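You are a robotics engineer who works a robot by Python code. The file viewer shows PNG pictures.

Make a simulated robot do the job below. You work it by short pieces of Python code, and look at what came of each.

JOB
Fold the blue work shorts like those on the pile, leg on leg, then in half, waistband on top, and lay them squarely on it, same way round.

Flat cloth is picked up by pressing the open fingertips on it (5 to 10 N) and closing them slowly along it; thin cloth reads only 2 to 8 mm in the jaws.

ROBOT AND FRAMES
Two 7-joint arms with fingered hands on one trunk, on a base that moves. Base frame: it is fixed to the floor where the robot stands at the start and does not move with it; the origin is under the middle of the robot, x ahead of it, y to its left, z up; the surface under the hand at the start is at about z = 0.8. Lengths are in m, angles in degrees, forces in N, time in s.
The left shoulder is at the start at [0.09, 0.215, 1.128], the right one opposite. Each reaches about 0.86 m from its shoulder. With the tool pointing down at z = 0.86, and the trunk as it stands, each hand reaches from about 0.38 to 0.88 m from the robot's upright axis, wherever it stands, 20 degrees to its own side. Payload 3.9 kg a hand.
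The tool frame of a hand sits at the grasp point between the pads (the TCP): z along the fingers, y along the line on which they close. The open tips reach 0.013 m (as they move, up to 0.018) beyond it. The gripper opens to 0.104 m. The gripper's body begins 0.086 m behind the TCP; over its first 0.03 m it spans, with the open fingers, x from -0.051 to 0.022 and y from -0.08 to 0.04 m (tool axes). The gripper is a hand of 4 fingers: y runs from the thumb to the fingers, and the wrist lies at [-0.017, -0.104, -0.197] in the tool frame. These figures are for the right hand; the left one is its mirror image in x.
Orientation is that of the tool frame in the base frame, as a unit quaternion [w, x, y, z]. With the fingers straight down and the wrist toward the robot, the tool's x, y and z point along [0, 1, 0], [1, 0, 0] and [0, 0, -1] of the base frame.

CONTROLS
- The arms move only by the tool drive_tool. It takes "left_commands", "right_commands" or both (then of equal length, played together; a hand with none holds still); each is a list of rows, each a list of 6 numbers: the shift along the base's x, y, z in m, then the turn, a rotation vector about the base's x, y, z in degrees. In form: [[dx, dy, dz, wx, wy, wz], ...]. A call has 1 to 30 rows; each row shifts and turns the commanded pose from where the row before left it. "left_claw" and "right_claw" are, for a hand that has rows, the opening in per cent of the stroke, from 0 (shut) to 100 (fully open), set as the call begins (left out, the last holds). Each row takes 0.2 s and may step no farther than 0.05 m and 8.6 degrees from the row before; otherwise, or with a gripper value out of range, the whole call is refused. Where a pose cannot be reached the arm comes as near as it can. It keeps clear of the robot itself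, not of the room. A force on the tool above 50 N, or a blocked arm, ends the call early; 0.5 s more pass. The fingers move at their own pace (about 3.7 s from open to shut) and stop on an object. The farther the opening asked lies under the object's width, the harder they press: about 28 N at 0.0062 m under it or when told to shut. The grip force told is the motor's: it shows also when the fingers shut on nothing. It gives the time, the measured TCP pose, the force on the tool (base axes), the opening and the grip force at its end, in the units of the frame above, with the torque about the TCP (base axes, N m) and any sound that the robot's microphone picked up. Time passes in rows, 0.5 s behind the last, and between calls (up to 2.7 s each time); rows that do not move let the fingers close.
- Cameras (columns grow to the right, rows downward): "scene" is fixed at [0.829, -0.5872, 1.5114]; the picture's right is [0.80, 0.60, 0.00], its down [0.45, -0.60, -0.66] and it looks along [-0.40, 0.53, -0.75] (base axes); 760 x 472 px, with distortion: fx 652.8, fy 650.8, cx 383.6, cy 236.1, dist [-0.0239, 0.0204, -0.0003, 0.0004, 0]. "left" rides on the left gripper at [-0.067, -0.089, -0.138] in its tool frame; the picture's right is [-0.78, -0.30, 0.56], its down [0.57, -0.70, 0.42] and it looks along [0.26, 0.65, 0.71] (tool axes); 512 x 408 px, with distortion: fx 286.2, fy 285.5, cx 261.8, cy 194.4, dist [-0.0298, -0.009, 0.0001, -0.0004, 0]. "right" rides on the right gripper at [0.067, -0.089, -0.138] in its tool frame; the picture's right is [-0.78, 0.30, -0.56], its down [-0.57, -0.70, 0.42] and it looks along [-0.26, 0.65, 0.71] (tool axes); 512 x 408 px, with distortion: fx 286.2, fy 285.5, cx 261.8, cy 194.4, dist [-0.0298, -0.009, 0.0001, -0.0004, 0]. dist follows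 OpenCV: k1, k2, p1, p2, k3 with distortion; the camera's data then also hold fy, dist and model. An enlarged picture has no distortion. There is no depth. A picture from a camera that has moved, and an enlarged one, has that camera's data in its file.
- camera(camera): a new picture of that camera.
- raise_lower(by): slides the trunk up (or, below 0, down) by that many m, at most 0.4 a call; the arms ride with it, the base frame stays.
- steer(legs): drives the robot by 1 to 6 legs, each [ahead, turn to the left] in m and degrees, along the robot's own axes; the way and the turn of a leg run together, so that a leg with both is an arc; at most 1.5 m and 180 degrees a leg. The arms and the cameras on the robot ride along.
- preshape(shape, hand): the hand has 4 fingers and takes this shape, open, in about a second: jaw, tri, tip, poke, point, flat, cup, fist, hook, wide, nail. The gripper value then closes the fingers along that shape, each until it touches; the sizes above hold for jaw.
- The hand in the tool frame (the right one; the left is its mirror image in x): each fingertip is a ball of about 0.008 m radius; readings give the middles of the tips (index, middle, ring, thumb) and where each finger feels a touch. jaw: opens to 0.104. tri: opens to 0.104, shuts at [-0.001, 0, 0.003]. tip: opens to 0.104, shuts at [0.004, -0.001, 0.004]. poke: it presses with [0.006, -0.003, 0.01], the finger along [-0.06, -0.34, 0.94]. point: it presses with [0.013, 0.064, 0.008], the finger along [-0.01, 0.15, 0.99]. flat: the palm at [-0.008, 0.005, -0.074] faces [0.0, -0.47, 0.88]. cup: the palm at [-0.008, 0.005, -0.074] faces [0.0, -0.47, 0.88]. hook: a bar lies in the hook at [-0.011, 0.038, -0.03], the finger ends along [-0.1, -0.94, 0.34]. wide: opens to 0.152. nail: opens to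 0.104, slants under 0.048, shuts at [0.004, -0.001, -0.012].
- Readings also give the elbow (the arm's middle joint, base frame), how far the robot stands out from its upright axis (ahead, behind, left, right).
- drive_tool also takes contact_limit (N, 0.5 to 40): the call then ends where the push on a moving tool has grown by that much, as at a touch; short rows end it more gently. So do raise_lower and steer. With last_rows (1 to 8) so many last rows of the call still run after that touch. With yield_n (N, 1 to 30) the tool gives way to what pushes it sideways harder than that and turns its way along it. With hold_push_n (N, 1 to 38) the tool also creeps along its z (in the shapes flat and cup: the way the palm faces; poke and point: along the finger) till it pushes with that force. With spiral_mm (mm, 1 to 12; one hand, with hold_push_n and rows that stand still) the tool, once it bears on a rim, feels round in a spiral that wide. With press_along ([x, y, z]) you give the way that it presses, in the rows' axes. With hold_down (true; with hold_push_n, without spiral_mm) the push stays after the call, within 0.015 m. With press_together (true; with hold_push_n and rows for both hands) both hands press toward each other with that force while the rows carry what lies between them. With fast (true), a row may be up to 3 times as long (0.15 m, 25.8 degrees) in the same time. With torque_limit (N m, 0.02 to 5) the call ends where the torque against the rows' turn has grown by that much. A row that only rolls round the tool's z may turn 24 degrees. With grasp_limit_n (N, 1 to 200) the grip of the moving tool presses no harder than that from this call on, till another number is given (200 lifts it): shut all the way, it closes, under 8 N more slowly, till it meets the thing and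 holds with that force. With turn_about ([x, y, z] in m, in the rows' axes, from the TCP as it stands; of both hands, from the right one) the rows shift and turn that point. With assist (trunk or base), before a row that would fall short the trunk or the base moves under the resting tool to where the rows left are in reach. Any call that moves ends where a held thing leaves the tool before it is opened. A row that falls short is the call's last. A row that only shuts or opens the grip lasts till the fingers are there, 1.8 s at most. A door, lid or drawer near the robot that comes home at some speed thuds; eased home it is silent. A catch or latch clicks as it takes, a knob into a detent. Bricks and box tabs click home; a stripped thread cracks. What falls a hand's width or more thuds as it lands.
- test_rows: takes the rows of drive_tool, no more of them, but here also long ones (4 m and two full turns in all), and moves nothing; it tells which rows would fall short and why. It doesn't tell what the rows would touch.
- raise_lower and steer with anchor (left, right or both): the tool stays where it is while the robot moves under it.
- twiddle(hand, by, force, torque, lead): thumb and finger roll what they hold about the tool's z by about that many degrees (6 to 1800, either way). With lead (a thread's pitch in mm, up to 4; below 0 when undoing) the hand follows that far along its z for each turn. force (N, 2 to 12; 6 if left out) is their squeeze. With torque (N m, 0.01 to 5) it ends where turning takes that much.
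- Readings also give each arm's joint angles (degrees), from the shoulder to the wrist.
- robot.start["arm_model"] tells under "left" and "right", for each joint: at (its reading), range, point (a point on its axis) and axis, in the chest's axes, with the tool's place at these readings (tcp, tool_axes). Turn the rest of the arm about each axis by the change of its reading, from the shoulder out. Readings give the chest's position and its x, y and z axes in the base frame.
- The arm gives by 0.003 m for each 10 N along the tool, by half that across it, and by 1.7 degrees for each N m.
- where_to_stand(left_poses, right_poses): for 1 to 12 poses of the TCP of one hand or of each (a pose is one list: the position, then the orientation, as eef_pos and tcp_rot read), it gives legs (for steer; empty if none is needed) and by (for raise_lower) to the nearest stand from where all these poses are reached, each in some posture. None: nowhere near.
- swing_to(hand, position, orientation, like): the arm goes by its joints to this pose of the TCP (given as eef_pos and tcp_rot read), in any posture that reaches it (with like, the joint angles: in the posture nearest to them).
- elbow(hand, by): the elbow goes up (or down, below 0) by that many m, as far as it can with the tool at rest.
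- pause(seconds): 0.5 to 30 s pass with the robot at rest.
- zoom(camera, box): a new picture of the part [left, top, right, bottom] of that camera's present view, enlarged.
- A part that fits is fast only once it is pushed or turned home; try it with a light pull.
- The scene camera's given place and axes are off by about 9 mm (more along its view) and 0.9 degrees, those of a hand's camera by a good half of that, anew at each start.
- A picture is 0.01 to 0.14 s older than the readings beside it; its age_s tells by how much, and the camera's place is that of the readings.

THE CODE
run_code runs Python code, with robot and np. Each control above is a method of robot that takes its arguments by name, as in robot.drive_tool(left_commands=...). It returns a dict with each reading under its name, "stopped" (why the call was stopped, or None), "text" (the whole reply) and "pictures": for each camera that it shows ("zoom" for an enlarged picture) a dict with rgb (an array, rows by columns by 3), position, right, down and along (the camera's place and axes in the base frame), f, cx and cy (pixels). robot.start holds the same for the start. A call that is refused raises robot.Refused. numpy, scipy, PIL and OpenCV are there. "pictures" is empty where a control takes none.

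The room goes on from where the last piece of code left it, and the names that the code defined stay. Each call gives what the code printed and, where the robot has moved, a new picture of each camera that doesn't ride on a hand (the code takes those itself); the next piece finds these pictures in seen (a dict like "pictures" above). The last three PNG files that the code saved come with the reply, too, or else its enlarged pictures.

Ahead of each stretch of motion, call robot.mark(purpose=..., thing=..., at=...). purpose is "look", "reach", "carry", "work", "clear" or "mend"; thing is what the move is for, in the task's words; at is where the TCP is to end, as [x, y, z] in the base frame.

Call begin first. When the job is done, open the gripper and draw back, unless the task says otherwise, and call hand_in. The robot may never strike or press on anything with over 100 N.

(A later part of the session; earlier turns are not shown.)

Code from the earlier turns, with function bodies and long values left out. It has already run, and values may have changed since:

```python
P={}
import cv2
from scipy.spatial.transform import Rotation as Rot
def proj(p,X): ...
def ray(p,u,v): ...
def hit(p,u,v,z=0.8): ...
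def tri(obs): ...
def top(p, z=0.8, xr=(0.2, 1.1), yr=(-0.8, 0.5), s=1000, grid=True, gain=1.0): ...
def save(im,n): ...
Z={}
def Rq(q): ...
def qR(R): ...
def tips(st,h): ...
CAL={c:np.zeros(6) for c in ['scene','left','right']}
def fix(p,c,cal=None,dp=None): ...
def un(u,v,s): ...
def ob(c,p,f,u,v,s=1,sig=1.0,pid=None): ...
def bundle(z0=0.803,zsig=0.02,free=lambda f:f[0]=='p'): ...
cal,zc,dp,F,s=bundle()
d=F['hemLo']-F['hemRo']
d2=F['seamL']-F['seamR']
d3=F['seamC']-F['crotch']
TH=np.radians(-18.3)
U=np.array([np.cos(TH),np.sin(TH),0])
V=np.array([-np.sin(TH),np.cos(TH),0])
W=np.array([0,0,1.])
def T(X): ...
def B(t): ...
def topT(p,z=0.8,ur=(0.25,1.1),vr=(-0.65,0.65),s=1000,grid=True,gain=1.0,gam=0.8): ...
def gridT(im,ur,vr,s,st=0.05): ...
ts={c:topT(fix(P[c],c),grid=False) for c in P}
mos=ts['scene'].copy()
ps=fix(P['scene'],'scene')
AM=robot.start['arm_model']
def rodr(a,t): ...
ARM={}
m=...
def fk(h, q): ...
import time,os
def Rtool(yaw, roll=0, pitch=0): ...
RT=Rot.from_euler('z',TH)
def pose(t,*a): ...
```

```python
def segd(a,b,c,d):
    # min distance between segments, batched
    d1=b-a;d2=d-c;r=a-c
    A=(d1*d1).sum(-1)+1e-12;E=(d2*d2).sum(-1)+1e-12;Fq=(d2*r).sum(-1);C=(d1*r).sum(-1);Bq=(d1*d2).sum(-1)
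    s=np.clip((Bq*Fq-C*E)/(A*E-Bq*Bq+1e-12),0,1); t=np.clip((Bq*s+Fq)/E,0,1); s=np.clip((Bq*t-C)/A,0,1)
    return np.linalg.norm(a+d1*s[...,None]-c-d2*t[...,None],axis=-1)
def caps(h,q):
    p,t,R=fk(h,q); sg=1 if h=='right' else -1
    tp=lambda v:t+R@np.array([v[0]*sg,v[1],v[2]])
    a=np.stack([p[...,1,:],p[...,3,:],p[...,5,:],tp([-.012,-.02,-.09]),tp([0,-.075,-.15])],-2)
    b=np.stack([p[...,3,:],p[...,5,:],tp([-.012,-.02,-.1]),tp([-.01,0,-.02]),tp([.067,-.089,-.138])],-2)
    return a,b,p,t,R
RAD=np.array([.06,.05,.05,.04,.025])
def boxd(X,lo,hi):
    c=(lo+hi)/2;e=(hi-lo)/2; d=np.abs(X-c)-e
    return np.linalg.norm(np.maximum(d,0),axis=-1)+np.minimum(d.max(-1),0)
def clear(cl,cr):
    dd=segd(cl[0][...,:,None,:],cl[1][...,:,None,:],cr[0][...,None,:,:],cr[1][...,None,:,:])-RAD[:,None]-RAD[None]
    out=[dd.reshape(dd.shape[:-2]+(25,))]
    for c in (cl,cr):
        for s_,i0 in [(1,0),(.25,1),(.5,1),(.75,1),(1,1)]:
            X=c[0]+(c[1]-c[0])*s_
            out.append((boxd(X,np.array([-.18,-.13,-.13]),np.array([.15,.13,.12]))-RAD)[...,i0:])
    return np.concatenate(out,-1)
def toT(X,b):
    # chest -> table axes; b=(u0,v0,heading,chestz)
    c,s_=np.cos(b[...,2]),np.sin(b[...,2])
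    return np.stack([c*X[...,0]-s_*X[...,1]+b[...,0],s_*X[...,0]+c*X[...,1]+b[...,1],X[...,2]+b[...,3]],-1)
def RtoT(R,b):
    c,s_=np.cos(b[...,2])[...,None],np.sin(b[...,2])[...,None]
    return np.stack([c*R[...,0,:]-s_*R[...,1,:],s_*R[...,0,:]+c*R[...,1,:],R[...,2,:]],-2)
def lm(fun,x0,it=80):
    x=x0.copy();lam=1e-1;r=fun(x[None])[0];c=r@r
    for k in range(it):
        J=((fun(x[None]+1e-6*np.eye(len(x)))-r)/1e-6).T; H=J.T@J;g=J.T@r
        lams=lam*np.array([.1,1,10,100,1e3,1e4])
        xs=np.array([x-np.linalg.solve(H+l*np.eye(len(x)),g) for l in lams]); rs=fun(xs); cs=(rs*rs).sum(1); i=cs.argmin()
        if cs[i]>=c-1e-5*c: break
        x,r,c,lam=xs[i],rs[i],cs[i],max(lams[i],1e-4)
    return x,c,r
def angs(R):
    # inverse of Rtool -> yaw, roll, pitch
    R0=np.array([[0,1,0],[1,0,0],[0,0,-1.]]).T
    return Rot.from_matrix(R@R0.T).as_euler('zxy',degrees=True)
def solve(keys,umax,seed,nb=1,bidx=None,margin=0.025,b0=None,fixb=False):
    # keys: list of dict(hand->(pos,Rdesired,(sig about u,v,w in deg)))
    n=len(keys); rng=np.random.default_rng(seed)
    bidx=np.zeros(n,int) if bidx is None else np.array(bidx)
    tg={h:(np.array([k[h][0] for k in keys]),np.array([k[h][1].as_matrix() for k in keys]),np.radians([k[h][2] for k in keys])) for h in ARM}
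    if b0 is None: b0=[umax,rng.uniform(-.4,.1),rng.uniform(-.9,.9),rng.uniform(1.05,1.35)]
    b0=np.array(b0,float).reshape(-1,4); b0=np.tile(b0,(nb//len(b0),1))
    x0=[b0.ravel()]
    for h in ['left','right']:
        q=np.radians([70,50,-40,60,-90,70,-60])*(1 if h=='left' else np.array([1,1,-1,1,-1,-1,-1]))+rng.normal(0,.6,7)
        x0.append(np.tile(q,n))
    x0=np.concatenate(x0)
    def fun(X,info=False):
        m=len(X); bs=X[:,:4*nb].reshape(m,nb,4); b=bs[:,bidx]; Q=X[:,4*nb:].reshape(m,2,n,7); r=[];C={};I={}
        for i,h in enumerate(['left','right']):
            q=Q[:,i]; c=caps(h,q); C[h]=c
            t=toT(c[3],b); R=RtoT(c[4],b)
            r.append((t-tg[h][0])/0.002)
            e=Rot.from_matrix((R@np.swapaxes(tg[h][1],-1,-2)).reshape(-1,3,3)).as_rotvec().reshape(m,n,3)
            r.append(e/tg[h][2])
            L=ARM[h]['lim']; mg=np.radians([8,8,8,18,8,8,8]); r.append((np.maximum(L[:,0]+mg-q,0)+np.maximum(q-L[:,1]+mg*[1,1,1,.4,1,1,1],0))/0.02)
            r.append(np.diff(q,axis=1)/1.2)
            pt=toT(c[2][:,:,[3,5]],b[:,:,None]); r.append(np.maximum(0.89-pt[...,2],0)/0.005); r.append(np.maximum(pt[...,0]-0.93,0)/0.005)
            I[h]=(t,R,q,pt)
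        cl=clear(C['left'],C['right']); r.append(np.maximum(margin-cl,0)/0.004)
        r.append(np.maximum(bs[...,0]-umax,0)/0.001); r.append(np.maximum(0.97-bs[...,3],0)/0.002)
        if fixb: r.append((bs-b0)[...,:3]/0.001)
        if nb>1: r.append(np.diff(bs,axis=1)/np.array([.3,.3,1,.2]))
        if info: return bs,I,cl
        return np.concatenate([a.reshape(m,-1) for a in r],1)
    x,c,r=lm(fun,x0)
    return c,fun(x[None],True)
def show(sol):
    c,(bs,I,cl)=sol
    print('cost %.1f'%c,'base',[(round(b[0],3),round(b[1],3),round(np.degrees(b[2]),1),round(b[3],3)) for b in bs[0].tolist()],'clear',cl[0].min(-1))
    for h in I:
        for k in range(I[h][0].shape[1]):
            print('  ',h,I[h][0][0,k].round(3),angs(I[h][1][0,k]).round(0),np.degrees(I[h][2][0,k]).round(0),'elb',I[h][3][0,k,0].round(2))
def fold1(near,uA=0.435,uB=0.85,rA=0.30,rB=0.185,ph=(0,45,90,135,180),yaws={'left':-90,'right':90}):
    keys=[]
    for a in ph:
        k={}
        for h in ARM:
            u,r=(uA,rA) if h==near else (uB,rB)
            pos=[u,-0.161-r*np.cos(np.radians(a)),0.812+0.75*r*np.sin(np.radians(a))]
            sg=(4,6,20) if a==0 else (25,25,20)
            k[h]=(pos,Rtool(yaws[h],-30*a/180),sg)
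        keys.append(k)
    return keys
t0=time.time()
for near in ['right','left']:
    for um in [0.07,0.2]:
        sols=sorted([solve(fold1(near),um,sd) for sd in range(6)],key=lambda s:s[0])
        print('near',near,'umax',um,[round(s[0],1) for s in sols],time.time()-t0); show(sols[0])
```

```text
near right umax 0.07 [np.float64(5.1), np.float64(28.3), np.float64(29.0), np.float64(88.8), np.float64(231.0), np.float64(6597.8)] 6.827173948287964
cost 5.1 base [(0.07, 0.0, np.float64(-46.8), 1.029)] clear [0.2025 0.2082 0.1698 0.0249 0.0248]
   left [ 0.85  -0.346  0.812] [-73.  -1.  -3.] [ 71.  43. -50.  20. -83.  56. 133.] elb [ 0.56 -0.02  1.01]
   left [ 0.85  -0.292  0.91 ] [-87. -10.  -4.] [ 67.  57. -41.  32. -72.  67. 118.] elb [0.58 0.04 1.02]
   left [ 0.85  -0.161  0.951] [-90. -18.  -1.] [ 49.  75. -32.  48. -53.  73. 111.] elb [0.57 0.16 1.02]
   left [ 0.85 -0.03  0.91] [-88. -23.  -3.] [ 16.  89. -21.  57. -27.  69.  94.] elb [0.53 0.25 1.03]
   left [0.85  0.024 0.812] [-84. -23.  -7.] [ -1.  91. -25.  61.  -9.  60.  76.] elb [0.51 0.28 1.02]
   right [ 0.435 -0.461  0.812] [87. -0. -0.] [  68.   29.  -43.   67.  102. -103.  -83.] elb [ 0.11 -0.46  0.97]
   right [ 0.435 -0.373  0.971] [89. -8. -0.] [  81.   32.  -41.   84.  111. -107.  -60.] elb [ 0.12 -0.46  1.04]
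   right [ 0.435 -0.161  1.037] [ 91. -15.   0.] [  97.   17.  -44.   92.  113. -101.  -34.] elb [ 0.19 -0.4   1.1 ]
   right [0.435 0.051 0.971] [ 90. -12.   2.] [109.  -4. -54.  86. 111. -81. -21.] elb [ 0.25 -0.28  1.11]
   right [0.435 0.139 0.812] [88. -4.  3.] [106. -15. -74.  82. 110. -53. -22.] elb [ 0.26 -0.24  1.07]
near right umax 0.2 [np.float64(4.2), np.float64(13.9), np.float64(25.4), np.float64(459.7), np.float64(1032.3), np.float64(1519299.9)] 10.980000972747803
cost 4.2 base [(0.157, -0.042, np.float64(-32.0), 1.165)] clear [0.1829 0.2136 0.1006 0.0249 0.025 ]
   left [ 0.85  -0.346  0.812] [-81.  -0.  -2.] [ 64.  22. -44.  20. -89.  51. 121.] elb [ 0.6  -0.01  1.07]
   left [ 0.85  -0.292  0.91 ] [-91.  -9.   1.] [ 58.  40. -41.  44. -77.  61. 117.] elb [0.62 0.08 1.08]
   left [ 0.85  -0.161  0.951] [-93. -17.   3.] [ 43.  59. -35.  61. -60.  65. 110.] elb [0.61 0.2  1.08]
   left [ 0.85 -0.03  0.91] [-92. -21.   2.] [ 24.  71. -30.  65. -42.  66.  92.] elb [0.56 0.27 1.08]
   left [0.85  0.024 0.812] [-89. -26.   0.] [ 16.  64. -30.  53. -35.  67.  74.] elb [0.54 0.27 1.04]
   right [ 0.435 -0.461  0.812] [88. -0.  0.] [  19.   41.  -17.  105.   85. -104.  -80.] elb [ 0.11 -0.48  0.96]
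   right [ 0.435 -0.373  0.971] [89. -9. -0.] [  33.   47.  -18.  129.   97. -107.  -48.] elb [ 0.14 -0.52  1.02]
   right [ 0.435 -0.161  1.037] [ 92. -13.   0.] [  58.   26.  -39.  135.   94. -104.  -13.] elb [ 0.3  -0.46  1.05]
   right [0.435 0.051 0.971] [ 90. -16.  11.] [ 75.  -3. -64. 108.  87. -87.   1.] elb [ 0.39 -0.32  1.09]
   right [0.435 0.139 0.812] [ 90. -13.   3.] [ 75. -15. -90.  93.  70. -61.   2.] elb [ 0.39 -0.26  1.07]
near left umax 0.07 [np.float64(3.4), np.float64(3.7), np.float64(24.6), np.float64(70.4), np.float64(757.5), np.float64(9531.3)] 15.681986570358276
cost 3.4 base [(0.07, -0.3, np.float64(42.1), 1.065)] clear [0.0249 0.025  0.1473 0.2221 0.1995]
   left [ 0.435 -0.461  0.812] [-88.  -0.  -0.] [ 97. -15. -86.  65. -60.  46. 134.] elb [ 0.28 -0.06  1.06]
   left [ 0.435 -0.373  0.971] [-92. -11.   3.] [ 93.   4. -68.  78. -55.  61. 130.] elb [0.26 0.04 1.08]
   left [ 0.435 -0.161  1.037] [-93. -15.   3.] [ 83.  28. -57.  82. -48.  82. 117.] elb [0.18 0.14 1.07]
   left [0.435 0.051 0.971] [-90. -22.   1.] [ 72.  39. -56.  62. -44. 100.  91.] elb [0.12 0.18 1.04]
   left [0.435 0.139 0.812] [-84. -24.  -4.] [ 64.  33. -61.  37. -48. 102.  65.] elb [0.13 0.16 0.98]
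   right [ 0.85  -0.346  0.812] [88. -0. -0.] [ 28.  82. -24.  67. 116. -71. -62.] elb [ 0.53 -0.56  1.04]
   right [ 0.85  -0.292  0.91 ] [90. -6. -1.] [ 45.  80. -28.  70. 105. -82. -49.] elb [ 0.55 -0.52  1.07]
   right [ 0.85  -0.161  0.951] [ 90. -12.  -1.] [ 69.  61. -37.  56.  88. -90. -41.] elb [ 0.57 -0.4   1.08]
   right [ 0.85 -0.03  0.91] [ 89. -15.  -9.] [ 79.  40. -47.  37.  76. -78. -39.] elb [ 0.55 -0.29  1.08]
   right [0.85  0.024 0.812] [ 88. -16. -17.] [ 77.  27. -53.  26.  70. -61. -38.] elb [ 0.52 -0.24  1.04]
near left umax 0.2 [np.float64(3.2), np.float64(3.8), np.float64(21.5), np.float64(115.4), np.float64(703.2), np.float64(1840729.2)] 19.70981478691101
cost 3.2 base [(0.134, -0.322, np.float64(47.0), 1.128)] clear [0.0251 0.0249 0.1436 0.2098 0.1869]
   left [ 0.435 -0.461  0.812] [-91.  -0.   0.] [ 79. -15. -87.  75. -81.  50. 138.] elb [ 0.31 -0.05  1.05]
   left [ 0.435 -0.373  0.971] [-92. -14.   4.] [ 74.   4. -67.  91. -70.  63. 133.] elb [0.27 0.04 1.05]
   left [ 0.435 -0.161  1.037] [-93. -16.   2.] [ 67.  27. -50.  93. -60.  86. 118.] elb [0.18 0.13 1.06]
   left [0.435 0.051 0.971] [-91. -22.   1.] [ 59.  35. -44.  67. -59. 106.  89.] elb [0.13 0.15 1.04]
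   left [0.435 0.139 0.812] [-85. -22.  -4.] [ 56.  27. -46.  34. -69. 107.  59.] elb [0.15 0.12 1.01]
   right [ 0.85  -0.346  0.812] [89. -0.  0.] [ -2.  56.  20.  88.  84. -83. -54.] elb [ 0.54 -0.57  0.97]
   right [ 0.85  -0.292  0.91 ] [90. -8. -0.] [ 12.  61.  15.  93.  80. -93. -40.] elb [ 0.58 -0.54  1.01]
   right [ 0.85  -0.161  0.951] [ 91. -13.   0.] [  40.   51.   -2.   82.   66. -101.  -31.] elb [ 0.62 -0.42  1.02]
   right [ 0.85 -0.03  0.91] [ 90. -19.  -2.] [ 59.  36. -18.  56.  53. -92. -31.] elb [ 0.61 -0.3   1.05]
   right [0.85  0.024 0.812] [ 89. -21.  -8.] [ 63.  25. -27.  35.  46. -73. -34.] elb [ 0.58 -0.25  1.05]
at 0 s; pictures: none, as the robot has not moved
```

```python
pk=fix(Z['k'],'scene')
pts=[un(u,v,1.6) for u,v in [(765,286),(820,295),(862,328),(318,546),(280,585),(243,628)]]
for z in [0.18,0.2,0.22,0.24,0.26,0.28]:
    X=np.array([hit(pk,u,v,z) for u,v in pts]); print(z,np.linalg.norm(X[:,:2],axis=1),X[:,0].min())
print('floor seen',[hit(ps,u,v,0)[:2].round(2) for u,v in [(0,0),(0,200),(0,350),(100,300)]])
import inspect
QSEED={'left':[60,45,-20,60,90,-70,-30],'right':[60,30,-30,80,95,-90,-30]}
def solve(keys,umax,seed,nb=1,bidx=None,margin=0.025,b0=None,fixb=False,qs=None,noise=.3,czmin=0.99):
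    n=len(keys); rng=np.random.default_rng(seed); qs=qs or QSEED
    bidx=np.zeros(n,int) if bidx is None else np.array(bidx)
    tg={h:(np.array([k[h][0] for k in keys]),np.array([k[h][1].as_matrix() for k in keys]),np.radians([k[h][2] for k in keys])) for h in ARM}
    if b0 is None: b0=[umax,rng.uniform(-.4,.1),rng.uniform(-.9,.9),rng.uniform(1.05,1.35)]
    b0=np.array(b0,float).reshape(-1,4); b0=np.tile(b0,(nb//len(b0),1))
    x0=[b0.ravel()]
    for h in ['left','right']: x0.append(np.tile(np.radians(qs[h])+rng.normal(0,noise,7),n))
    x0=np.concatenate(x0)
    def fun(X,info=False):
        m=len(X); bs=X[:,:4*nb].reshape(m,nb,4); b=bs[:,bidx]; Q=X[:,4*nb:].reshape(m,2,n,7); r=[];C={};I={}
        for i,h in enumerate(['left','right']):
            q=Q[:,i]; c=caps(h,q); C[h]=c
            t=toT(c[3],b); R=RtoT(c[4],b)
            r.append((t-tg[h][0])/0.002)
            e=Rot.from_matrix((R@np.swapaxes(tg[h][1],-1,-2)).reshape(-1,3,3)).as_rotvec().reshape(m,n,3)
            r.append(e/tg[h][2])
            L=ARM[h]['lim']; mg=np.radians([8,10,8,25,8,8,8]); r.append((np.maximum(L[:,0]+mg-q,0)+np.maximum(q-L[:,1]+mg*[1,1,1,.3,1,1,1],0))/0.02)
            r.append(np.diff(q,axis=1)/1.5)
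            pt=toT(c[2][:,:,[3,5]],b[:,:,None]); r.append(np.maximum(0.90-pt[...,2],0)/0.005); r.append(np.maximum(pt[...,0]-0.93,0)/0.005)
            I[h]=(t,R,q,pt)
        cl=clear(C['left'],C['right']); r.append(np.maximum(margin-cl,0)/0.004)
        r.append(np.maximum(bs[...,0]-umax,0)/0.001); r.append(np.maximum(czmin-bs[...,3],0)/0.002)
        if fixb: r.append((bs-b0)[...,:3]/0.001)
        if nb>1: r.append(np.diff(bs,axis=1)/np.array([.01,.01,1.5,.02]))
        if info: return bs,I,cl
        return np.concatenate([a.reshape(m,-1) for a in r],1)
    x,c,r=lm(fun,x0,150)
    return float(c),fun(x[None],True)
def fold1(near,uA=0.44,uB=0.835,rA=0.275,rB=0.168,ph=(0,45,90,135,180),yaws={'left':-80,'right':90},tilt=35):
    keys=[]
    for a in ph:
        k={}
        for h in ARM:
            u,r=(uA,rA) if h==near else (uB,rB)
            pos=[u,-0.161-(r-0.012*a/180)*np.cos(np.radians(a)),0.815+0.88*r*np.sin(np.radians(a))]
            sg=(3,4,12) if a==0 else ((25,25,20) if a<180 else (15,20,15))
            k[h]=(pos,Rtool(yaws[h] if a<90 else np.sign(yaws[h])*90,-tilt*a/180),sg)
        keys.append(k)
    return keys
for near,b0 in [('right',[.08,0,-.8,1.08]),('left',[.08,-.3,.8,1.08])]:
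    for nb,bi in [(1,None),(2,[0,0,0,1,1])]:
        sols=sorted([solve(fold1(near),0.08,sd,nb,bi,b0=b0,margin=0.035) for sd in range(4)],key=lambda s:s[0])
        print('near',near,nb,[round(s[0],1) for s in sols]); show(sols[0])
```

```text
0.18 [0.3048 0.2949 0.2697 0.28   0.2841 0.2894] -0.2736103679421865
0.2 [0.2852 0.2758 0.2515 0.2658 0.2711 0.2778] -0.25706680623251377
0.22 [0.2656 0.2568 0.2334 0.2521 0.2587 0.2668] -0.2405232445228408
0.24 [0.2461 0.2379 0.2156 0.239  0.2471 0.2566] -0.22397968281316782
0.26 [0.2266 0.2191 0.1979 0.2267 0.2362 0.2473] -0.20743612110349485
0.28 [0.2071 0.2005 0.1806 0.2153 0.2264 0.239 ] -0.19089255939382188
floor seen [array([-2.3 ,  0.56]), array([-1.11, -0.18]), array([-0.58, -0.5 ]), array([-0.5 , -0.23])]
near right 1 [1.9, 1.9, 1.9, 1.9]
cost 1.9 base [(0.08, 0.062, np.float64(-47.4), 1.026)] clear [0.2062 0.1995 0.1574 0.069  0.0348]
   left [ 0.835 -0.329  0.815] [-78.  -0.  -1.] [ 76.  35. -44.  29.  82. -61. -29.] elb [ 0.55 -0.01  1.01]
   left [ 0.835 -0.278  0.92 ] [-82. -10.   2.] [ 67.  53. -33.  55.  89. -68. -26.] elb [0.59 0.09 1.02]
   left [ 0.835 -0.161  0.963] [-91. -19.   1.] [ 49.  70. -16.  72. 106. -71. -38.] elb [0.59 0.2  1.01]
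   left [ 0.835 -0.049  0.92 ] [-91. -25.   1.] [ 20.  81.   1.  77. 126. -68. -53.] elb [0.55 0.29 1.  ]
   left [ 0.835 -0.005  0.815] [-86. -34.  -4.] [ -1.  77.   7.  77. 140. -56. -74.] elb [0.52 0.33 0.96]
   right [ 0.44  -0.436  0.815] [89. -0. -0.] [ 85.  33. -71.  53. 125. -97. -98.] elb [ 0.14 -0.4   1.04]
   right [ 0.44  -0.353  0.986] [90. -9.  1.] [100.  40. -67.  73. 131. -99. -75.] elb [ 0.12 -0.39  1.13]
   right [ 0.44  -0.161  1.057] [ 91. -18.   1.] [116.  32. -65.  87. 135. -92. -50.] elb [ 0.15 -0.34  1.2 ]
   right [0.44  0.027 0.986] [ 91. -26.   1.] [127.  10. -68.  87. 130. -79. -32.] elb [ 0.21 -0.23  1.21]
   right [0.44  0.102 0.815] [ 89. -29.   7.] [125. -13. -80.  78. 124. -68. -28.] elb [ 0.26 -0.15  1.14]
near right 2 [1.2, 1.2, 1.2, 1.2]
cost 1.2 base [(0.08, 0.046, np.float64(-47.0), 0.99), (0.08, 0.047, np.float64(-30.0), 0.99)] clear [0.2112 0.2024 0.1601 0.1014 0.0349]
   left [ 0.835 -0.329  0.815] [-79.  -0.  -0.] [ 81.  44. -64.  37. 101. -60. -27.] elb [0.57 0.01 1.01]
   left [ 0.835 -0.278  0.92 ] [-82.  -9.   2.] [ 80.  62. -57.  55. 109. -64. -27.] elb [0.59 0.09 1.04]
   left [ 0.835 -0.161  0.963] [-91. -16.   2.] [ 70.  81. -47.  67. 125. -69. -41.] elb [0.58 0.19 1.05]
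   left [ 0.835 -0.049  0.92 ] [-89. -27.  -1.] [ 64.  69. -42.  66. 132. -64. -56.] elb [0.54 0.29 1.  ]
   left [ 0.835 -0.005  0.815] [-88. -34.  -2.] [ 48.  69. -36.  65. 143. -60. -74.] elb [0.52 0.32 0.95]
   right [ 0.44  -0.436  0.815] [90. -0. -0.] [  80.   34.  -56.   60.  117. -102.  -89.] elb [ 0.13 -0.42  0.99]
   right [ 0.44  -0.353  0.986] [90. -9.  0.] [  95.   37.  -52.   74.  123. -107.  -67.] elb [ 0.13 -0.41  1.08]
   right [ 0.44  -0.161  1.057] [ 90. -17.  -1.] [ 110.   27.  -50.   86.  125. -100.  -42.] elb [ 0.17 -0.35  1.14]
   right [0.44  0.027 0.986] [ 91. -27.   1.] [114.  22. -59.  98. 120. -90. -15.] elb [ 0.29 -0.28  1.14]
   right [0.44  0.102 0.815] [ 90. -33.   3.] [111.   3. -76.  94. 108. -77.  -8.] elb [ 0.33 -0.2   1.09]
near left 1 [2.0, 2.0, 2.0, 2.3]
cost 2.0 base [(0.08, -0.282, np.float64(43.4), 1.063)] clear [0.035  0.0349 0.1433 0.2022 0.1853]
   left [ 0.44  -0.436  0.815] [-81.  -0.   0.] [ 87. -13. -78.  92.  82. -52.  -4.] elb [ 0.28 -0.02  1.02]
   left [ 0.44  -0.353  0.986] [-82. -14.   5.] [ 81.   1. -52. 103.  98. -67. -11.] elb [0.26 0.06 1.03]
   left [ 0.44  -0.161  1.057] [-90. -17.   0.] [ 74.  18. -32. 102. 117. -88. -33.] elb [0.2  0.14 1.02]
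   left [0.44  0.027 0.986] [-90. -26.   0.] [  62.   29.  -26.   85.  125. -103.  -57.] elb [0.13 0.18 0.98]
   left [0.44  0.102 0.815] [-88. -34.  -2.] [  55.   25.  -31.   60.  120. -107.  -85.] elb [0.13 0.16 0.94]
   right [ 0.835 -0.329  0.815] [89. -0. -0.] [ 68.  98. -87.  74. 147. -58. -74.] elb [ 0.54 -0.53  1.13]
   right [ 0.835 -0.278  0.92 ] [90. -6. -1.] [ 82.  97. -85.  79. 130. -68. -54.] elb [ 0.54 -0.52  1.15]
   right [ 0.835 -0.161  0.963] [ 91. -17.   1.] [ 92.  75. -85.  64. 119. -79. -40.] elb [ 0.57 -0.41  1.16]
   right [ 0.835 -0.049  0.92 ] [ 90. -24.  -3.] [ 92.  50. -87.  43. 110. -79. -37.] elb [ 0.57 -0.29  1.13]
   right [ 0.835 -0.005  0.815] [ 90. -30. -11.] [ 85.  32. -91.  27. 102. -70. -36.] elb [ 0.54 -0.22  1.07]
near left 2 [1.4, 1.4, 1.5, 1.7]
cost 1.4 base [(0.08, -0.246, np.float64(29.5), 1.045), (0.08, -0.245, np.float64(45.5), 1.045)] clear [0.035  0.035  0.1404 0.1708 0.1659]
   left [ 0.44  -0.436  0.815] [-81.  -0.   0.] [ 66. -12. -69.  96.  61. -70.   2.] elb [ 0.31 -0.01  0.93]
   left [ 0.44  -0.353  0.986] [-82. -12.   2.] [ 68.  -2. -44. 110.  77. -82.   1.] elb [0.31 0.04 0.95]
   left [ 0.44  -0.161  1.057] [-91. -17.   1.] [ 62.  14. -18. 114. 104. -98. -17.] elb [0.28 0.13 0.94]
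   left [0.44  0.027 0.986] [-89. -26.  -1.] [  60.   16.  -18.   90.  115. -106.  -49.] elb [0.15 0.18 0.94]
   left [0.44  0.102 0.815] [-88. -34.  -1.] [  52.   19.  -25.   68.  114. -107.  -78.] elb [0.12 0.18 0.9 ]
   right [ 0.835 -0.329  0.815] [89. -0. -0.] [ 68.  79. -72.  65. 133. -67. -69.] elb [ 0.52 -0.53  1.08]
   right [ 0.835 -0.278  0.92 ] [90. -7. -1.] [ 81.  76. -72.  67. 122. -77. -53.] elb [ 0.53 -0.5   1.11]
   right [ 0.835 -0.161  0.963] [ 90. -15.  -2.] [ 93.  56. -75.  54. 111. -82. -43.] elb [ 0.55 -0.4   1.13]
   right [ 0.835 -0.049  0.92 ] [ 90. -27.   1.] [ 89.  56. -79.  44. 107. -88. -38.] elb [ 0.58 -0.26  1.11]
   right [ 0.835 -0.005  0.815] [ 90. -33.  -5.] [ 84.  41. -84.  33. 100. -79. -37.] elb [ 0.56 -0.2   1.06]
at 0 s; pictures: none, as the robot has not moved
```

```python
def withrel(keys,d=0.06):
    k={h:(np.array(keys[-1][h][0])+[0,d,0.02],keys[-1][h][1],(25,25,25)) for h in ARM}
    return keys+[k]
for uB,rB in [(0.835,0.168),(0.815,0.18)]:
  for b0 in [[.05,0.017,np.radians(-47),1.05],[.05,0.017,np.radians(-42),1.05],[.05,-0.012,np.radians(-42),1.05]]:
    s_=solve(withrel(fold1('right',uB=uB,rB=rB)),0.05,0,b0=b0,fixb=True,margin=0.035,noise=0.05)
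    print(uB); show(s_)
```

```text
[ 0.835 -0.161  0.963] [-90. -19.   0.] [ 52.  74. -21.  64. 113. -73. -46.] elb [0.55 0.17 1.03]
   left [ 0.835 -0.049  0.92 ] [-90. -26.  -1.] [ 24.  85.  -6.  67. 134. -70. -62.] elb [0.52 0.25 1.02]
   left [ 0.835 -0.005  0.815] [-81. -32. -12.] [ -3.  83.   4.  72. 150. -54. -84.] elb [0.49 0.3  0.99]
   left [0.835 0.055 0.835] [-76. -28. -14.] [-22.  89.  18.  74. 156. -53. -84.] elb [0.46 0.32 1.03]
   right [ 0.44  -0.436  0.815] [89. -0. -0.] [ 89.  30. -78.  55. 132. -91. -95.] elb [ 0.12 -0.43  1.06]
   right [ 0.44  -0.353  0.986] [90. -9.  1.] [107.  36. -75.  70. 137. -94. -75.] elb [ 0.11 -0.41  1.16]
   right [ 0.44  -0.161  1.057] [ 90. -18.   1.] [124.  25. -72.  78. 140. -88. -52.] elb [ 0.14 -0.34  1.22]
   right [0.44  0.027 0.986] [ 90. -25.  -1.] [137.   3. -73.  76. 137. -74. -37.] elb [ 0.19 -0.22  1.23]
   right [0.44  0.102 0.815] [ 88. -19.  -1.] [132. -13. -83.  77. 132. -51. -32.] elb [ 0.22 -0.17  1.16]
   right [0.44  0.162 0.835] [90. -3. -3.] [128. -13. -79.  77. 136. -42. -38.] elb [ 0.23 -0.18  1.15]
0.835
cost 4.9 base [(0.05, 0.017, np.float64(-42.0), 1.013)] clear [0.211  0.1951 0.1448 0.056  0.0347 0.0349]
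   left [ 0.835 -0.329  0.815] [-70.  -1.  -2.] [ 80.  34. -58.  27.  91. -56. -25.] elb [ 0.52 -0.02  1.02]
   left [ 0.835 -0.278  0.92 ] [-80. -10.  -0.] [ 79.  51. -48.  44. 100. -66. -34.] elb [0.55 0.06 1.04]
   left [ 0.835 -0.161  0.963] [-90. -19.  -0.] [ 66.  69. -34.  58. 116. -73. -47.] elb [0.55 0.16 1.03]
   left [ 0.835 -0.049  0.92 ] [-90. -27.  -1.] [ 41.  82. -21.  64. 134. -70. -62.] elb [0.52 0.25 1.02]
   left [ 0.835 -0.005  0.815] [-81. -33. -11.] [ 15.  83. -12.  70. 149. -55. -82.] elb [0.49 0.3  0.98]
   left [0.835 0.055 0.835] [-76. -29. -14.] [ -2.  91.  -1.  73. 156. -52. -83.] elb [0.46 0.33 1.02]
   right [ 0.44  -0.436  0.815] [90. -0. -0.] [ 88.  41. -78.  65. 134. -89. -92.] elb [ 0.12 -0.45  1.06]
   right [ 0.44  -0.353  0.986] [90. -9.  1.] [107.  44. -75.  76. 138. -93. -72.] elb [ 0.11 -0.43  1.15]
   right [ 0.44  -0.161  1.057] [ 90. -18.   1.] [124.  32. -73.  82. 141. -88. -49.] elb [ 0.15 -0.35  1.22]
   right [0.44  0.027 0.986] [ 91. -25.  -0.] [135.   7. -74.  78. 137. -76. -34.] elb [ 0.2  -0.22  1.22]
   right [0.44  0.102 0.815] [ 88. -24.   4.] [131. -13. -83.  72. 133. -61. -30.] elb [ 0.24 -0.16  1.14]
   right [0.44  0.162 0.835] [91. -9.  2.] [128. -13. -79.  71. 136. -52. -34.] elb [ 0.25 -0.17  1.14]
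0.835
cost 5.8 base [(0.05, -0.012, np.float64(-42.0), 1.032)] clear [0.2159 0.2041 0.1465 0.035  0.0347 0.0348]
   left [ 0.835 -0.329  0.815] [-76.  -0.  -1.] [ 77.  36. -52.  27.  92. -60. -35.] elb [ 0.52 -0.04  1.03]
   left [ 0.835 -0.278  0.92 ] [-82. -10.   2.] [ 73.  54. -43.  48. 101. -68. -35.] elb [0.55 0.05 1.04]
   left [ 0.835 -0.161  0.963] [-90. -19.   0.] [ 59.  72. -30.  61. 117. -73. -49.] elb [0.55 0.16 1.04]
   left [ 0.835 -0.049  0.92 ] [-89. -26.  -1.] [ 35.  83. -17.  64. 136. -71. -65.] elb [0.51 0.24 1.03]
   left [ 0.835 -0.005  0.815] [-80. -31. -13.] [  9.  83.  -9.  70. 151. -55. -86.] elb [0.48 0.28 1.  ]
   left [0.835 0.055 0.835] [-75. -27. -15.] [ -7.  90.   2.  72. 156. -53. -86.] elb [0.46 0.31 1.03]
   right [ 0.44  -0.436  0.815] [90. -0.  0.] [ 82.  41. -71.  72. 127. -87. -86.] elb [ 0.11 -0.49  1.05]
   right [ 0.44  -0.353  0.986] [90. -9.  1.] [100.  43. -68.  83. 132. -92. -65.] elb [ 0.12 -0.47  1.14]
   right [ 0.44  -0.161  1.057] [ 90. -18.   1.] [119.  29. -67.  86. 134. -87. -43.] elb [ 0.17 -0.38  1.21]
   right [0.44  0.027 0.986] [ 90. -24.  -1.] [132.   4. -71.  79. 131. -74. -30.] elb [ 0.22 -0.25  1.22]
   right [0.44  0.102 0.815] [ 88. -17.   0.] [127. -13. -83.  76. 127. -51. -26.] elb [ 0.25 -0.2   1.15]
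   right [0.44  0.162 0.835] [90. -2. -3.] [124. -13. -80.  77. 130. -40. -32.] elb [ 0.25 -0.21  1.14]
0.815
cost 4.5 base [(0.05, 0.017, np.float64(-47.0), 1.019)] clear [0.198  0.1771 0.1312 0.057  0.0348 0.0348]
   left [ 0.815 -0.341  0.815] [-79.  -0.  -0.] [ 71.  41. -41.  38.  81. -64. -29.] elb [ 0.53 -0.02  1.  ]
   left [ 0.815 -0.286  0.927] [-82. -10.   1.] [ 65.  57. -30.  59.  90. -71. -26.] elb [0.56 0.07 1.01]
   left [ 0.815 -0.161  0.973] [-90. -19.   0.] [ 47.  74. -12.  71. 109. -75. -40.] elb [0.55 0.18 1.01]
   left [ 0.815 -0.04   0.927] [-91. -26.   1.] [ 15.  85.   5.  72. 132. -72. -58.] elb [0.51 0.27 1.01]
   left [0.815 0.007 0.815] [-83. -33.  -8.] [ -9.  81.  12.  74. 148. -58. -81.] elb [0.48 0.31 0.98]
   left [0.815 0.067 0.835] [-78. -30. -11.] [-28.  87.  25.  75. 156. -57. -84.] elb [0.45 0.34 1.02]
   right [ 0.44  -0.436  0.815] [89. -0. -0.] [ 91.  30. -79.  54. 134. -91. -95.] elb [ 0.13 -0.43  1.06]
   right [ 0.44  -0.353  0.986] [90. -9.  1.] [109.  36. -76.  69. 139. -94. -75.] elb [ 0.11 -0.41  1.16]
   right [ 0.44  -0.161  1.057] [ 90. -18.   1.] [126.  25. -73.  77. 142. -88. -53.] elb [ 0.14 -0.33  1.22]
   right [0.44  0.027 0.986] [ 90. -25.  -1.] [139.   4. -74.  75. 139. -74. -38.] elb [ 0.18 -0.21  1.23]
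   right [0.44  0.102 0.815] [ 91. -20.  -3.] [134. -13. -83.  77. 133. -51. -34.] elb [ 0.22 -0.17  1.16]
   right [0.44  0.162 0.835] [92. -5. -5.] [130. -13. -79.  76. 137. -43. -40.] elb [ 0.23 -0.18  1.15]
0.815
cost 3.4 base [(0.05, 0.017, np.float64(-42.0), 0.99)] clear [0.2086 0.1908 0.1411 0.0738 0.0348 0.0349]
   left [ 0.815 -0.341  0.815] [-75.  -0.  -1.] [ 82.  33. -52.  27.  88. -61. -28.] elb [ 0.51 -0.03  1.  ]
   left [ 0.815 -0.286  0.927] [-81. -10.   1.] [ 78.  51. -42.  49.  95. -70. -29.] elb [0.55 0.06 1.02]
   left [ 0.815 -0.161  0.973] [-90. -19.   0.] [ 63.  70. -26.  65. 111. -75. -41.] elb [0.55 0.17 1.01]
   left [ 0.815 -0.04   0.927] [-90. -26.  -0.] [ 34.  83. -10.  71. 131. -72. -56.] elb [0.51 0.27 0.99]
   left [0.815 0.007 0.815] [-83. -34.  -8.] [  6.  83.  -0.  74. 147. -58. -78.] elb [0.48 0.32 0.96]
   left [0.815 0.067 0.835] [-77. -32. -13.] [-13.  90.  13.  76. 156. -56. -81.] elb [0.45 0.35 0.99]
   right [ 0.44  -0.436  0.815] [90. -0.  0.] [ 90.  42. -78.  65. 135. -91. -91.] elb [ 0.12 -0.45  1.04]
   right [ 0.44  -0.353  0.986] [90. -9.  1.] [109.  44. -75.  74. 139. -96. -72.] elb [ 0.11 -0.43  1.14]
   right [ 0.44  -0.161  1.057] [ 90. -18.   1.] [126.  31. -72.  79. 142. -91. -50.] elb [ 0.15 -0.34  1.2 ]
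   right [0.44  0.027 0.986] [ 91. -25.  -0.] [138.   8. -73.  75. 140. -79. -36.] elb [ 0.2  -0.22  1.21]
   right [0.44  0.102 0.815] [ 90. -27.   3.] [135. -13. -82.  70. 136. -64. -32.] elb [ 0.23 -0.15  1.14]
   right [0.44  0.162 0.835] [ 90. -12.   2.] [133. -13. -78.  68. 140. -56. -34.] elb [ 0.24 -0.15  1.13]
0.815
cost 4.8 base [(0.05, -0.012, np.float64(-42.0), 1.029)] clear [0.2201 0.1956 0.1409 0.047  0.0348 0.0349]
   left [ 0.815 -0.341  0.815] [-79.  -0.  -0.] [ 74.  38. -48.  36.  87. -62. -32.] elb [ 0.53 -0.02  1.01]
   left [ 0.815 -0.286  0.927] [-82. -10.   2.] [ 69.  55. -38.  57.  96. -69. -29.] elb [0.55 0.07 1.03]
   left [ 0.815 -0.161  0.973] [-90. -19.   0.] [ 54.  73. -22.  69. 114. -74. -44.] elb [0.54 0.17 1.03]
   left [ 0.815 -0.04   0.927] [-90. -26.   0.] [ 26.  84.  -8.  70. 135. -72. -62.] elb [0.5  0.26 1.02]
   left [0.815 0.007 0.815] [-82. -33.  -9.] [  2.  82.  -0.  72. 149. -59. -84.] elb [0.47 0.3  0.99]
   left [0.815 0.067 0.835] [-78. -29. -12.] [-14.  89.  10.  73. 156. -58. -86.] elb [0.45 0.32 1.02]
   right [ 0.44  -0.436  0.815] [90. -0.  0.] [ 88.  42. -79.  71. 134. -84. -89.] elb [ 0.11 -0.49  1.07]
   right [ 0.44  -0.353  0.986] [90. -9.  1.] [106.  44. -76.  82. 138. -89. -69.] elb [ 0.11 -0.46  1.16]
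   right [ 0.44  -0.161  1.057] [ 90. -18.   1.] [124.  30. -72.  85. 140. -84. -47.] elb [ 0.16 -0.37  1.23]
   right [0.44  0.027 0.986] [ 90. -24.  -2.] [136.   4. -73.  78. 135. -72. -32.] elb [ 0.21 -0.24  1.23]
   right [0.44  0.102 0.815] [ 90. -19.  -2.] [130. -13. -84.  77. 129. -50. -28.] elb [ 0.24 -0.19  1.16]
   right [0.44  0.162 0.835] [92. -4. -5.] [127. -13. -80.  77. 131. -40. -33.] elb [ 0.25 -0.2   1.15]
at 0 s; pictures: none, as the robot has not moved
```

```python
ST=dict(robot.start)
def upd(r):
    global ST
    for k,v in r.items():
        if k not in('pictures','text'): ST[k]=v
    return r
def cur(h): return T(ST[h+'_eef_pos']), RT.inv()*Rq(ST[h+'_tcp_rot'])
def baseT():
    x,y,hd=ST['robot x, y, heading']; t=T([x,y,0]); return np.array([t[0],t[1],np.radians(hd)-TH,ST['chest position'][2]])
def rep(r=None):
    if r is not None: upd(r); print('t',r.get('time'),'stopped:',r.get('stopped'))
    for h in ['left','right']:
        p,R=cur(h); print(h,p.round(4),angs(R.as_matrix()).round(1),'F',T(ST[h+'_ft_force']).round(1),'w',ST[h+'_width'],'g',ST[h+'_grasp_force'],ST[h+'_joint angles'])
    b=baseT(); print('base',b[:2].round(4),np.degrees(b[2]).round(1),b[3],'clear',clear(caps('left',np.radians(ST['left_joint angles'])),caps('right',np.radians(ST['right_joint angles']))).min().round(3))
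robot.mark(purpose='reach',thing='blue work shorts (stand for the leg-on-leg fold)',at=list(map(float,ST['right_eef_pos'])))
r=robot.steer(legs=[[0.054,0],[0,-61.5]],anchor='both'); rep(r); print(r['text'])
```

```text
t 7.6 stopped: None
left [0.5863 0.1564 1.1207] [18.8 -0.3  0.4] F [-0.3 -0.2  0.1] w 0.1037 g 0.1 [92.3, 105.8, -58.9, 116.5, -94.2, 98.4, -111.3]
right [ 0.5111 -0.3111  1.1109] [18.8 -0.2 -0.2] F [-0.1 -0.1 -0.1] w 0.1037 g 0.0 [-28.0, 141.4, 50.3, 107.2, 134.2, -47.4, 3.5]
base [0.0485 0.0206] -19.9 1.1022 clear 0.204
time: 7.6
left_eef_pos: [0.6058, -0.0356, 1.1207]
left_tcp_rot: [-0.002, 0.704, 0.71, -0.004]
left_ft_force: [-0.4, -0.1, 0.1]
left_moment: [0.03, -0.04, 0.02]
left_width: 0.1037
left_grasp_force: 0.1
left_shape: jaw
left_fingertips: [[-0.0117, 0.0591, 0.0033], [0.0111, 0.0595, 0.0041], [0.0353, 0.0602, 0.0003], [0.0009, -0.0599, 0.0012]]
left_joint angles: [92.3, 105.8, -58.9, 116.5, -94.2, 98.4, -111.3]
left_elbow: [0.453, 0.3061, 1.2241]
right_eef_pos: [0.3876, -0.4559, 1.1109]
right_tcp_rot: [0.002, 0.704, 0.71, -0.001]
right_ft_force: [-0.1, -0.1, -0.1]
right_moment: [0.02, -0.02, 0.01]
right_width: 0.1037
right_grasp_force: 0.0
right_shape: jaw
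right_fingertips: [[0.0122, 0.0597, 0.0034], [-0.0113, 0.06, 0.0035], [-0.0346, 0.0594, -0.0002], [-0.0001, -0.0597, 0.0013]]
right_joint angles: [-28.0, 141.4, 50.3, 107.2, 134.2, -47.4, 3.5]
right_elbow: [-0.0633, -0.409, 1.3159]
trunk travel left (down, up): [-0.555, 0.385]
robot x, y, heading: [0.0525, 0.0043, -38.2]
stands out: [0.62, 0.24, 0.56, 0.48]
chest position: [0.0547, 0.0002, 1.1022]
chest axes: [[0.7839, -0.6209, -0.0001], [0.6209, 0.7839, -0.0003], [0.0002, 0.0001, 1.0]]
cut short: leg 2
at 8 s; pictures: scene
```

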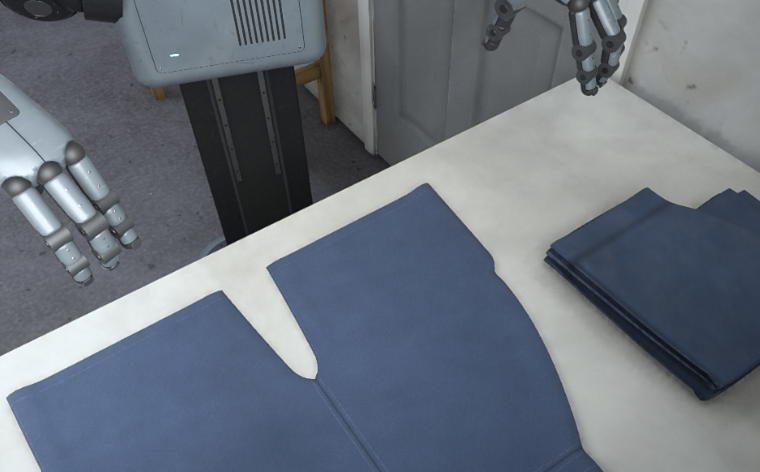

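```python
robot.mark(purpose='reach',thing='blue work shorts (stand for the leg-on-leg fold)',at=list(map(float,B([0.345,-0.465,1.11]))))
r=robot.steer(legs=[[0,-23.5]]); rep(r)
P1={c:robot.camera(camera=c)['pictures'][c] for c in ['left','right']}
for c in P1: save(topT(fix(P1[c],c)),f't_{c}.png')
b=baseT()
def pre(keys,hL=0.07,hR=0.07):
    k={h:(np.array(keys[0][h][0])+[0,0,hL if h=='left' else hR],keys[0][h][1],keys[0][h][2]) for h in ARM}
    return [k]+keys
for cz in [1.10,1.03]:
    s_=solve(pre(fold1('right',uB=0.825,rB=0.175,ph=(0,45,90,135),yaws={'left':-75,'right':90})),0.06,0,b0=[b[0],b[1],b[2],cz],fixb=True,margin=0.035,noise=0.05,czmin=cz); show(s_)
```

```text
t 9.4 stopped: None
left [ 0.597  -0.0719  1.1212] [-5.1 -0.1  0.5] F [ 0.1  0.  -0.2] w 0.1037 g 0.1 [92.3, 105.7, -58.8, 116.5, -94.2, 98.5, -111.3]
right [ 0.3389 -0.4685  1.1115] [-5.1 -0.2 -0.1] F [-0.4  0.1 -0.1] w 0.1037 g 0.1 [-27.9, 141.4, 50.3, 107.3, 134.2, -47.5, 3.6]
base [0.0517 0.0152] -44.0 1.1022 clear 0.204
cost 1.4 base [(0.052, 0.015, np.float64(-44.0), 1.1)] clear [0.1984 0.1902 0.2043 0.1726 0.035 ]
   left [ 0.825 -0.336  0.885] [-74.  -0.  -0.] [ 75.  33. -39.  27.  76. -62. -30.] elb [ 0.52 -0.03  1.08]
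   left [ 0.825 -0.336  0.815] [-70.  -0.  -1.] [ 70.  30. -40.  27.  75. -54. -28.] elb [ 0.51 -0.03  1.05]
   left [ 0.825 -0.283  0.924] [-78.  -9.   3.] [ 60.  47. -25.  54.  81. -67. -27.] elb [0.55 0.06 1.05]
   left [ 0.825 -0.161  0.969] [-90. -17.   1.] [ 44.  59.  -6.  68.  95. -77. -45.] elb [0.54 0.16 1.03]
   left [ 0.825 -0.044  0.924] [-90. -24.   2.] [ 23.  64.  10.  69. 108. -80. -57.] elb [0.51 0.23 1.  ]
   right [ 0.44  -0.436  0.885] [90.  0. -0.] [  68.   27.  -40.   64.   99. -106.  -84.] elb [ 0.12 -0.44  1.04]
   right [ 0.44  -0.436  0.815] [89. -0. -0.] [  64.   25.  -44.   61.   96. -100.  -89.] elb [ 0.12 -0.43  1.01]
   right [ 0.44  -0.353  0.986] [90. -9.  1.] [  74.   29.  -40.   84.  103. -107.  -62.] elb [ 0.13 -0.44  1.07]
   right [ 0.44  -0.161  1.057] [ 91. -18.   1.] [  87.   13.  -42.   94.  100. -107.  -34.] elb [ 0.2  -0.37  1.11]
   right [0.44  0.027 0.986] [ 91. -24.  -0.] [ 94. -11. -54.  86.  89. -97. -21.] elb [ 0.25 -0.26  1.11]
cost 1.0 base [(0.052, 0.015, np.float64(-44.0), 1.03)] clear [0.2115 0.2095 0.2042 0.1542 0.035 ]
   left [ 0.825 -0.336  0.885] [-74.  -0.  -0.] [ 80.  33. -29.  27.  67. -70. -28.] elb [ 0.52 -0.04  1.04]
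   left [ 0.825 -0.336  0.815] [-73.  -0.  -0.] [ 73.  30. -27.  28.  65. -64. -29.] elb [ 0.52 -0.04  1.  ]
   left [ 0.825 -0.283  0.924] [-77.  -9.   2.] [ 65.  42. -13.  53.  69. -78. -26.] elb [0.54 0.04 0.99]
   left [ 0.825 -0.161  0.969] [-90. -18.   0.] [ 51.  53.   6.  67.  82. -89. -41.] elb [0.55 0.12 0.97]
   left [ 0.825 -0.044  0.924] [-90. -24.   1.] [ 31.  57.  23.  72.  93. -92. -50.] elb [0.52 0.19 0.93]
   right [ 0.44  -0.436  0.885] [90. -0. -0.] [ 85.  37. -62.  63. 124. -99. -85.] elb [ 0.12 -0.45  1.06]
   right [ 0.44  -0.436  0.815] [90. -0. -0.] [ 80.  36. -64.  63. 121. -94. -89.] elb [ 0.12 -0.45  1.03]
   right [ 0.44  -0.353  0.986] [90. -9.  1.] [ 96.  39. -60.  77. 126. -98. -67.] elb [ 0.12 -0.44  1.12]
   right [ 0.44  -0.161  1.057] [ 91. -18.   1.] [112.  26. -59.  84. 127. -94. -43.] elb [ 0.17 -0.37  1.18]
   right [0.44  0.027 0.986] [ 91. -25.  -0.] [123.   2. -64.  80. 121. -82. -28.] elb [ 0.22 -0.25  1.18]
at 9 s; pictures: scene, t_left.png, t_right.png
```

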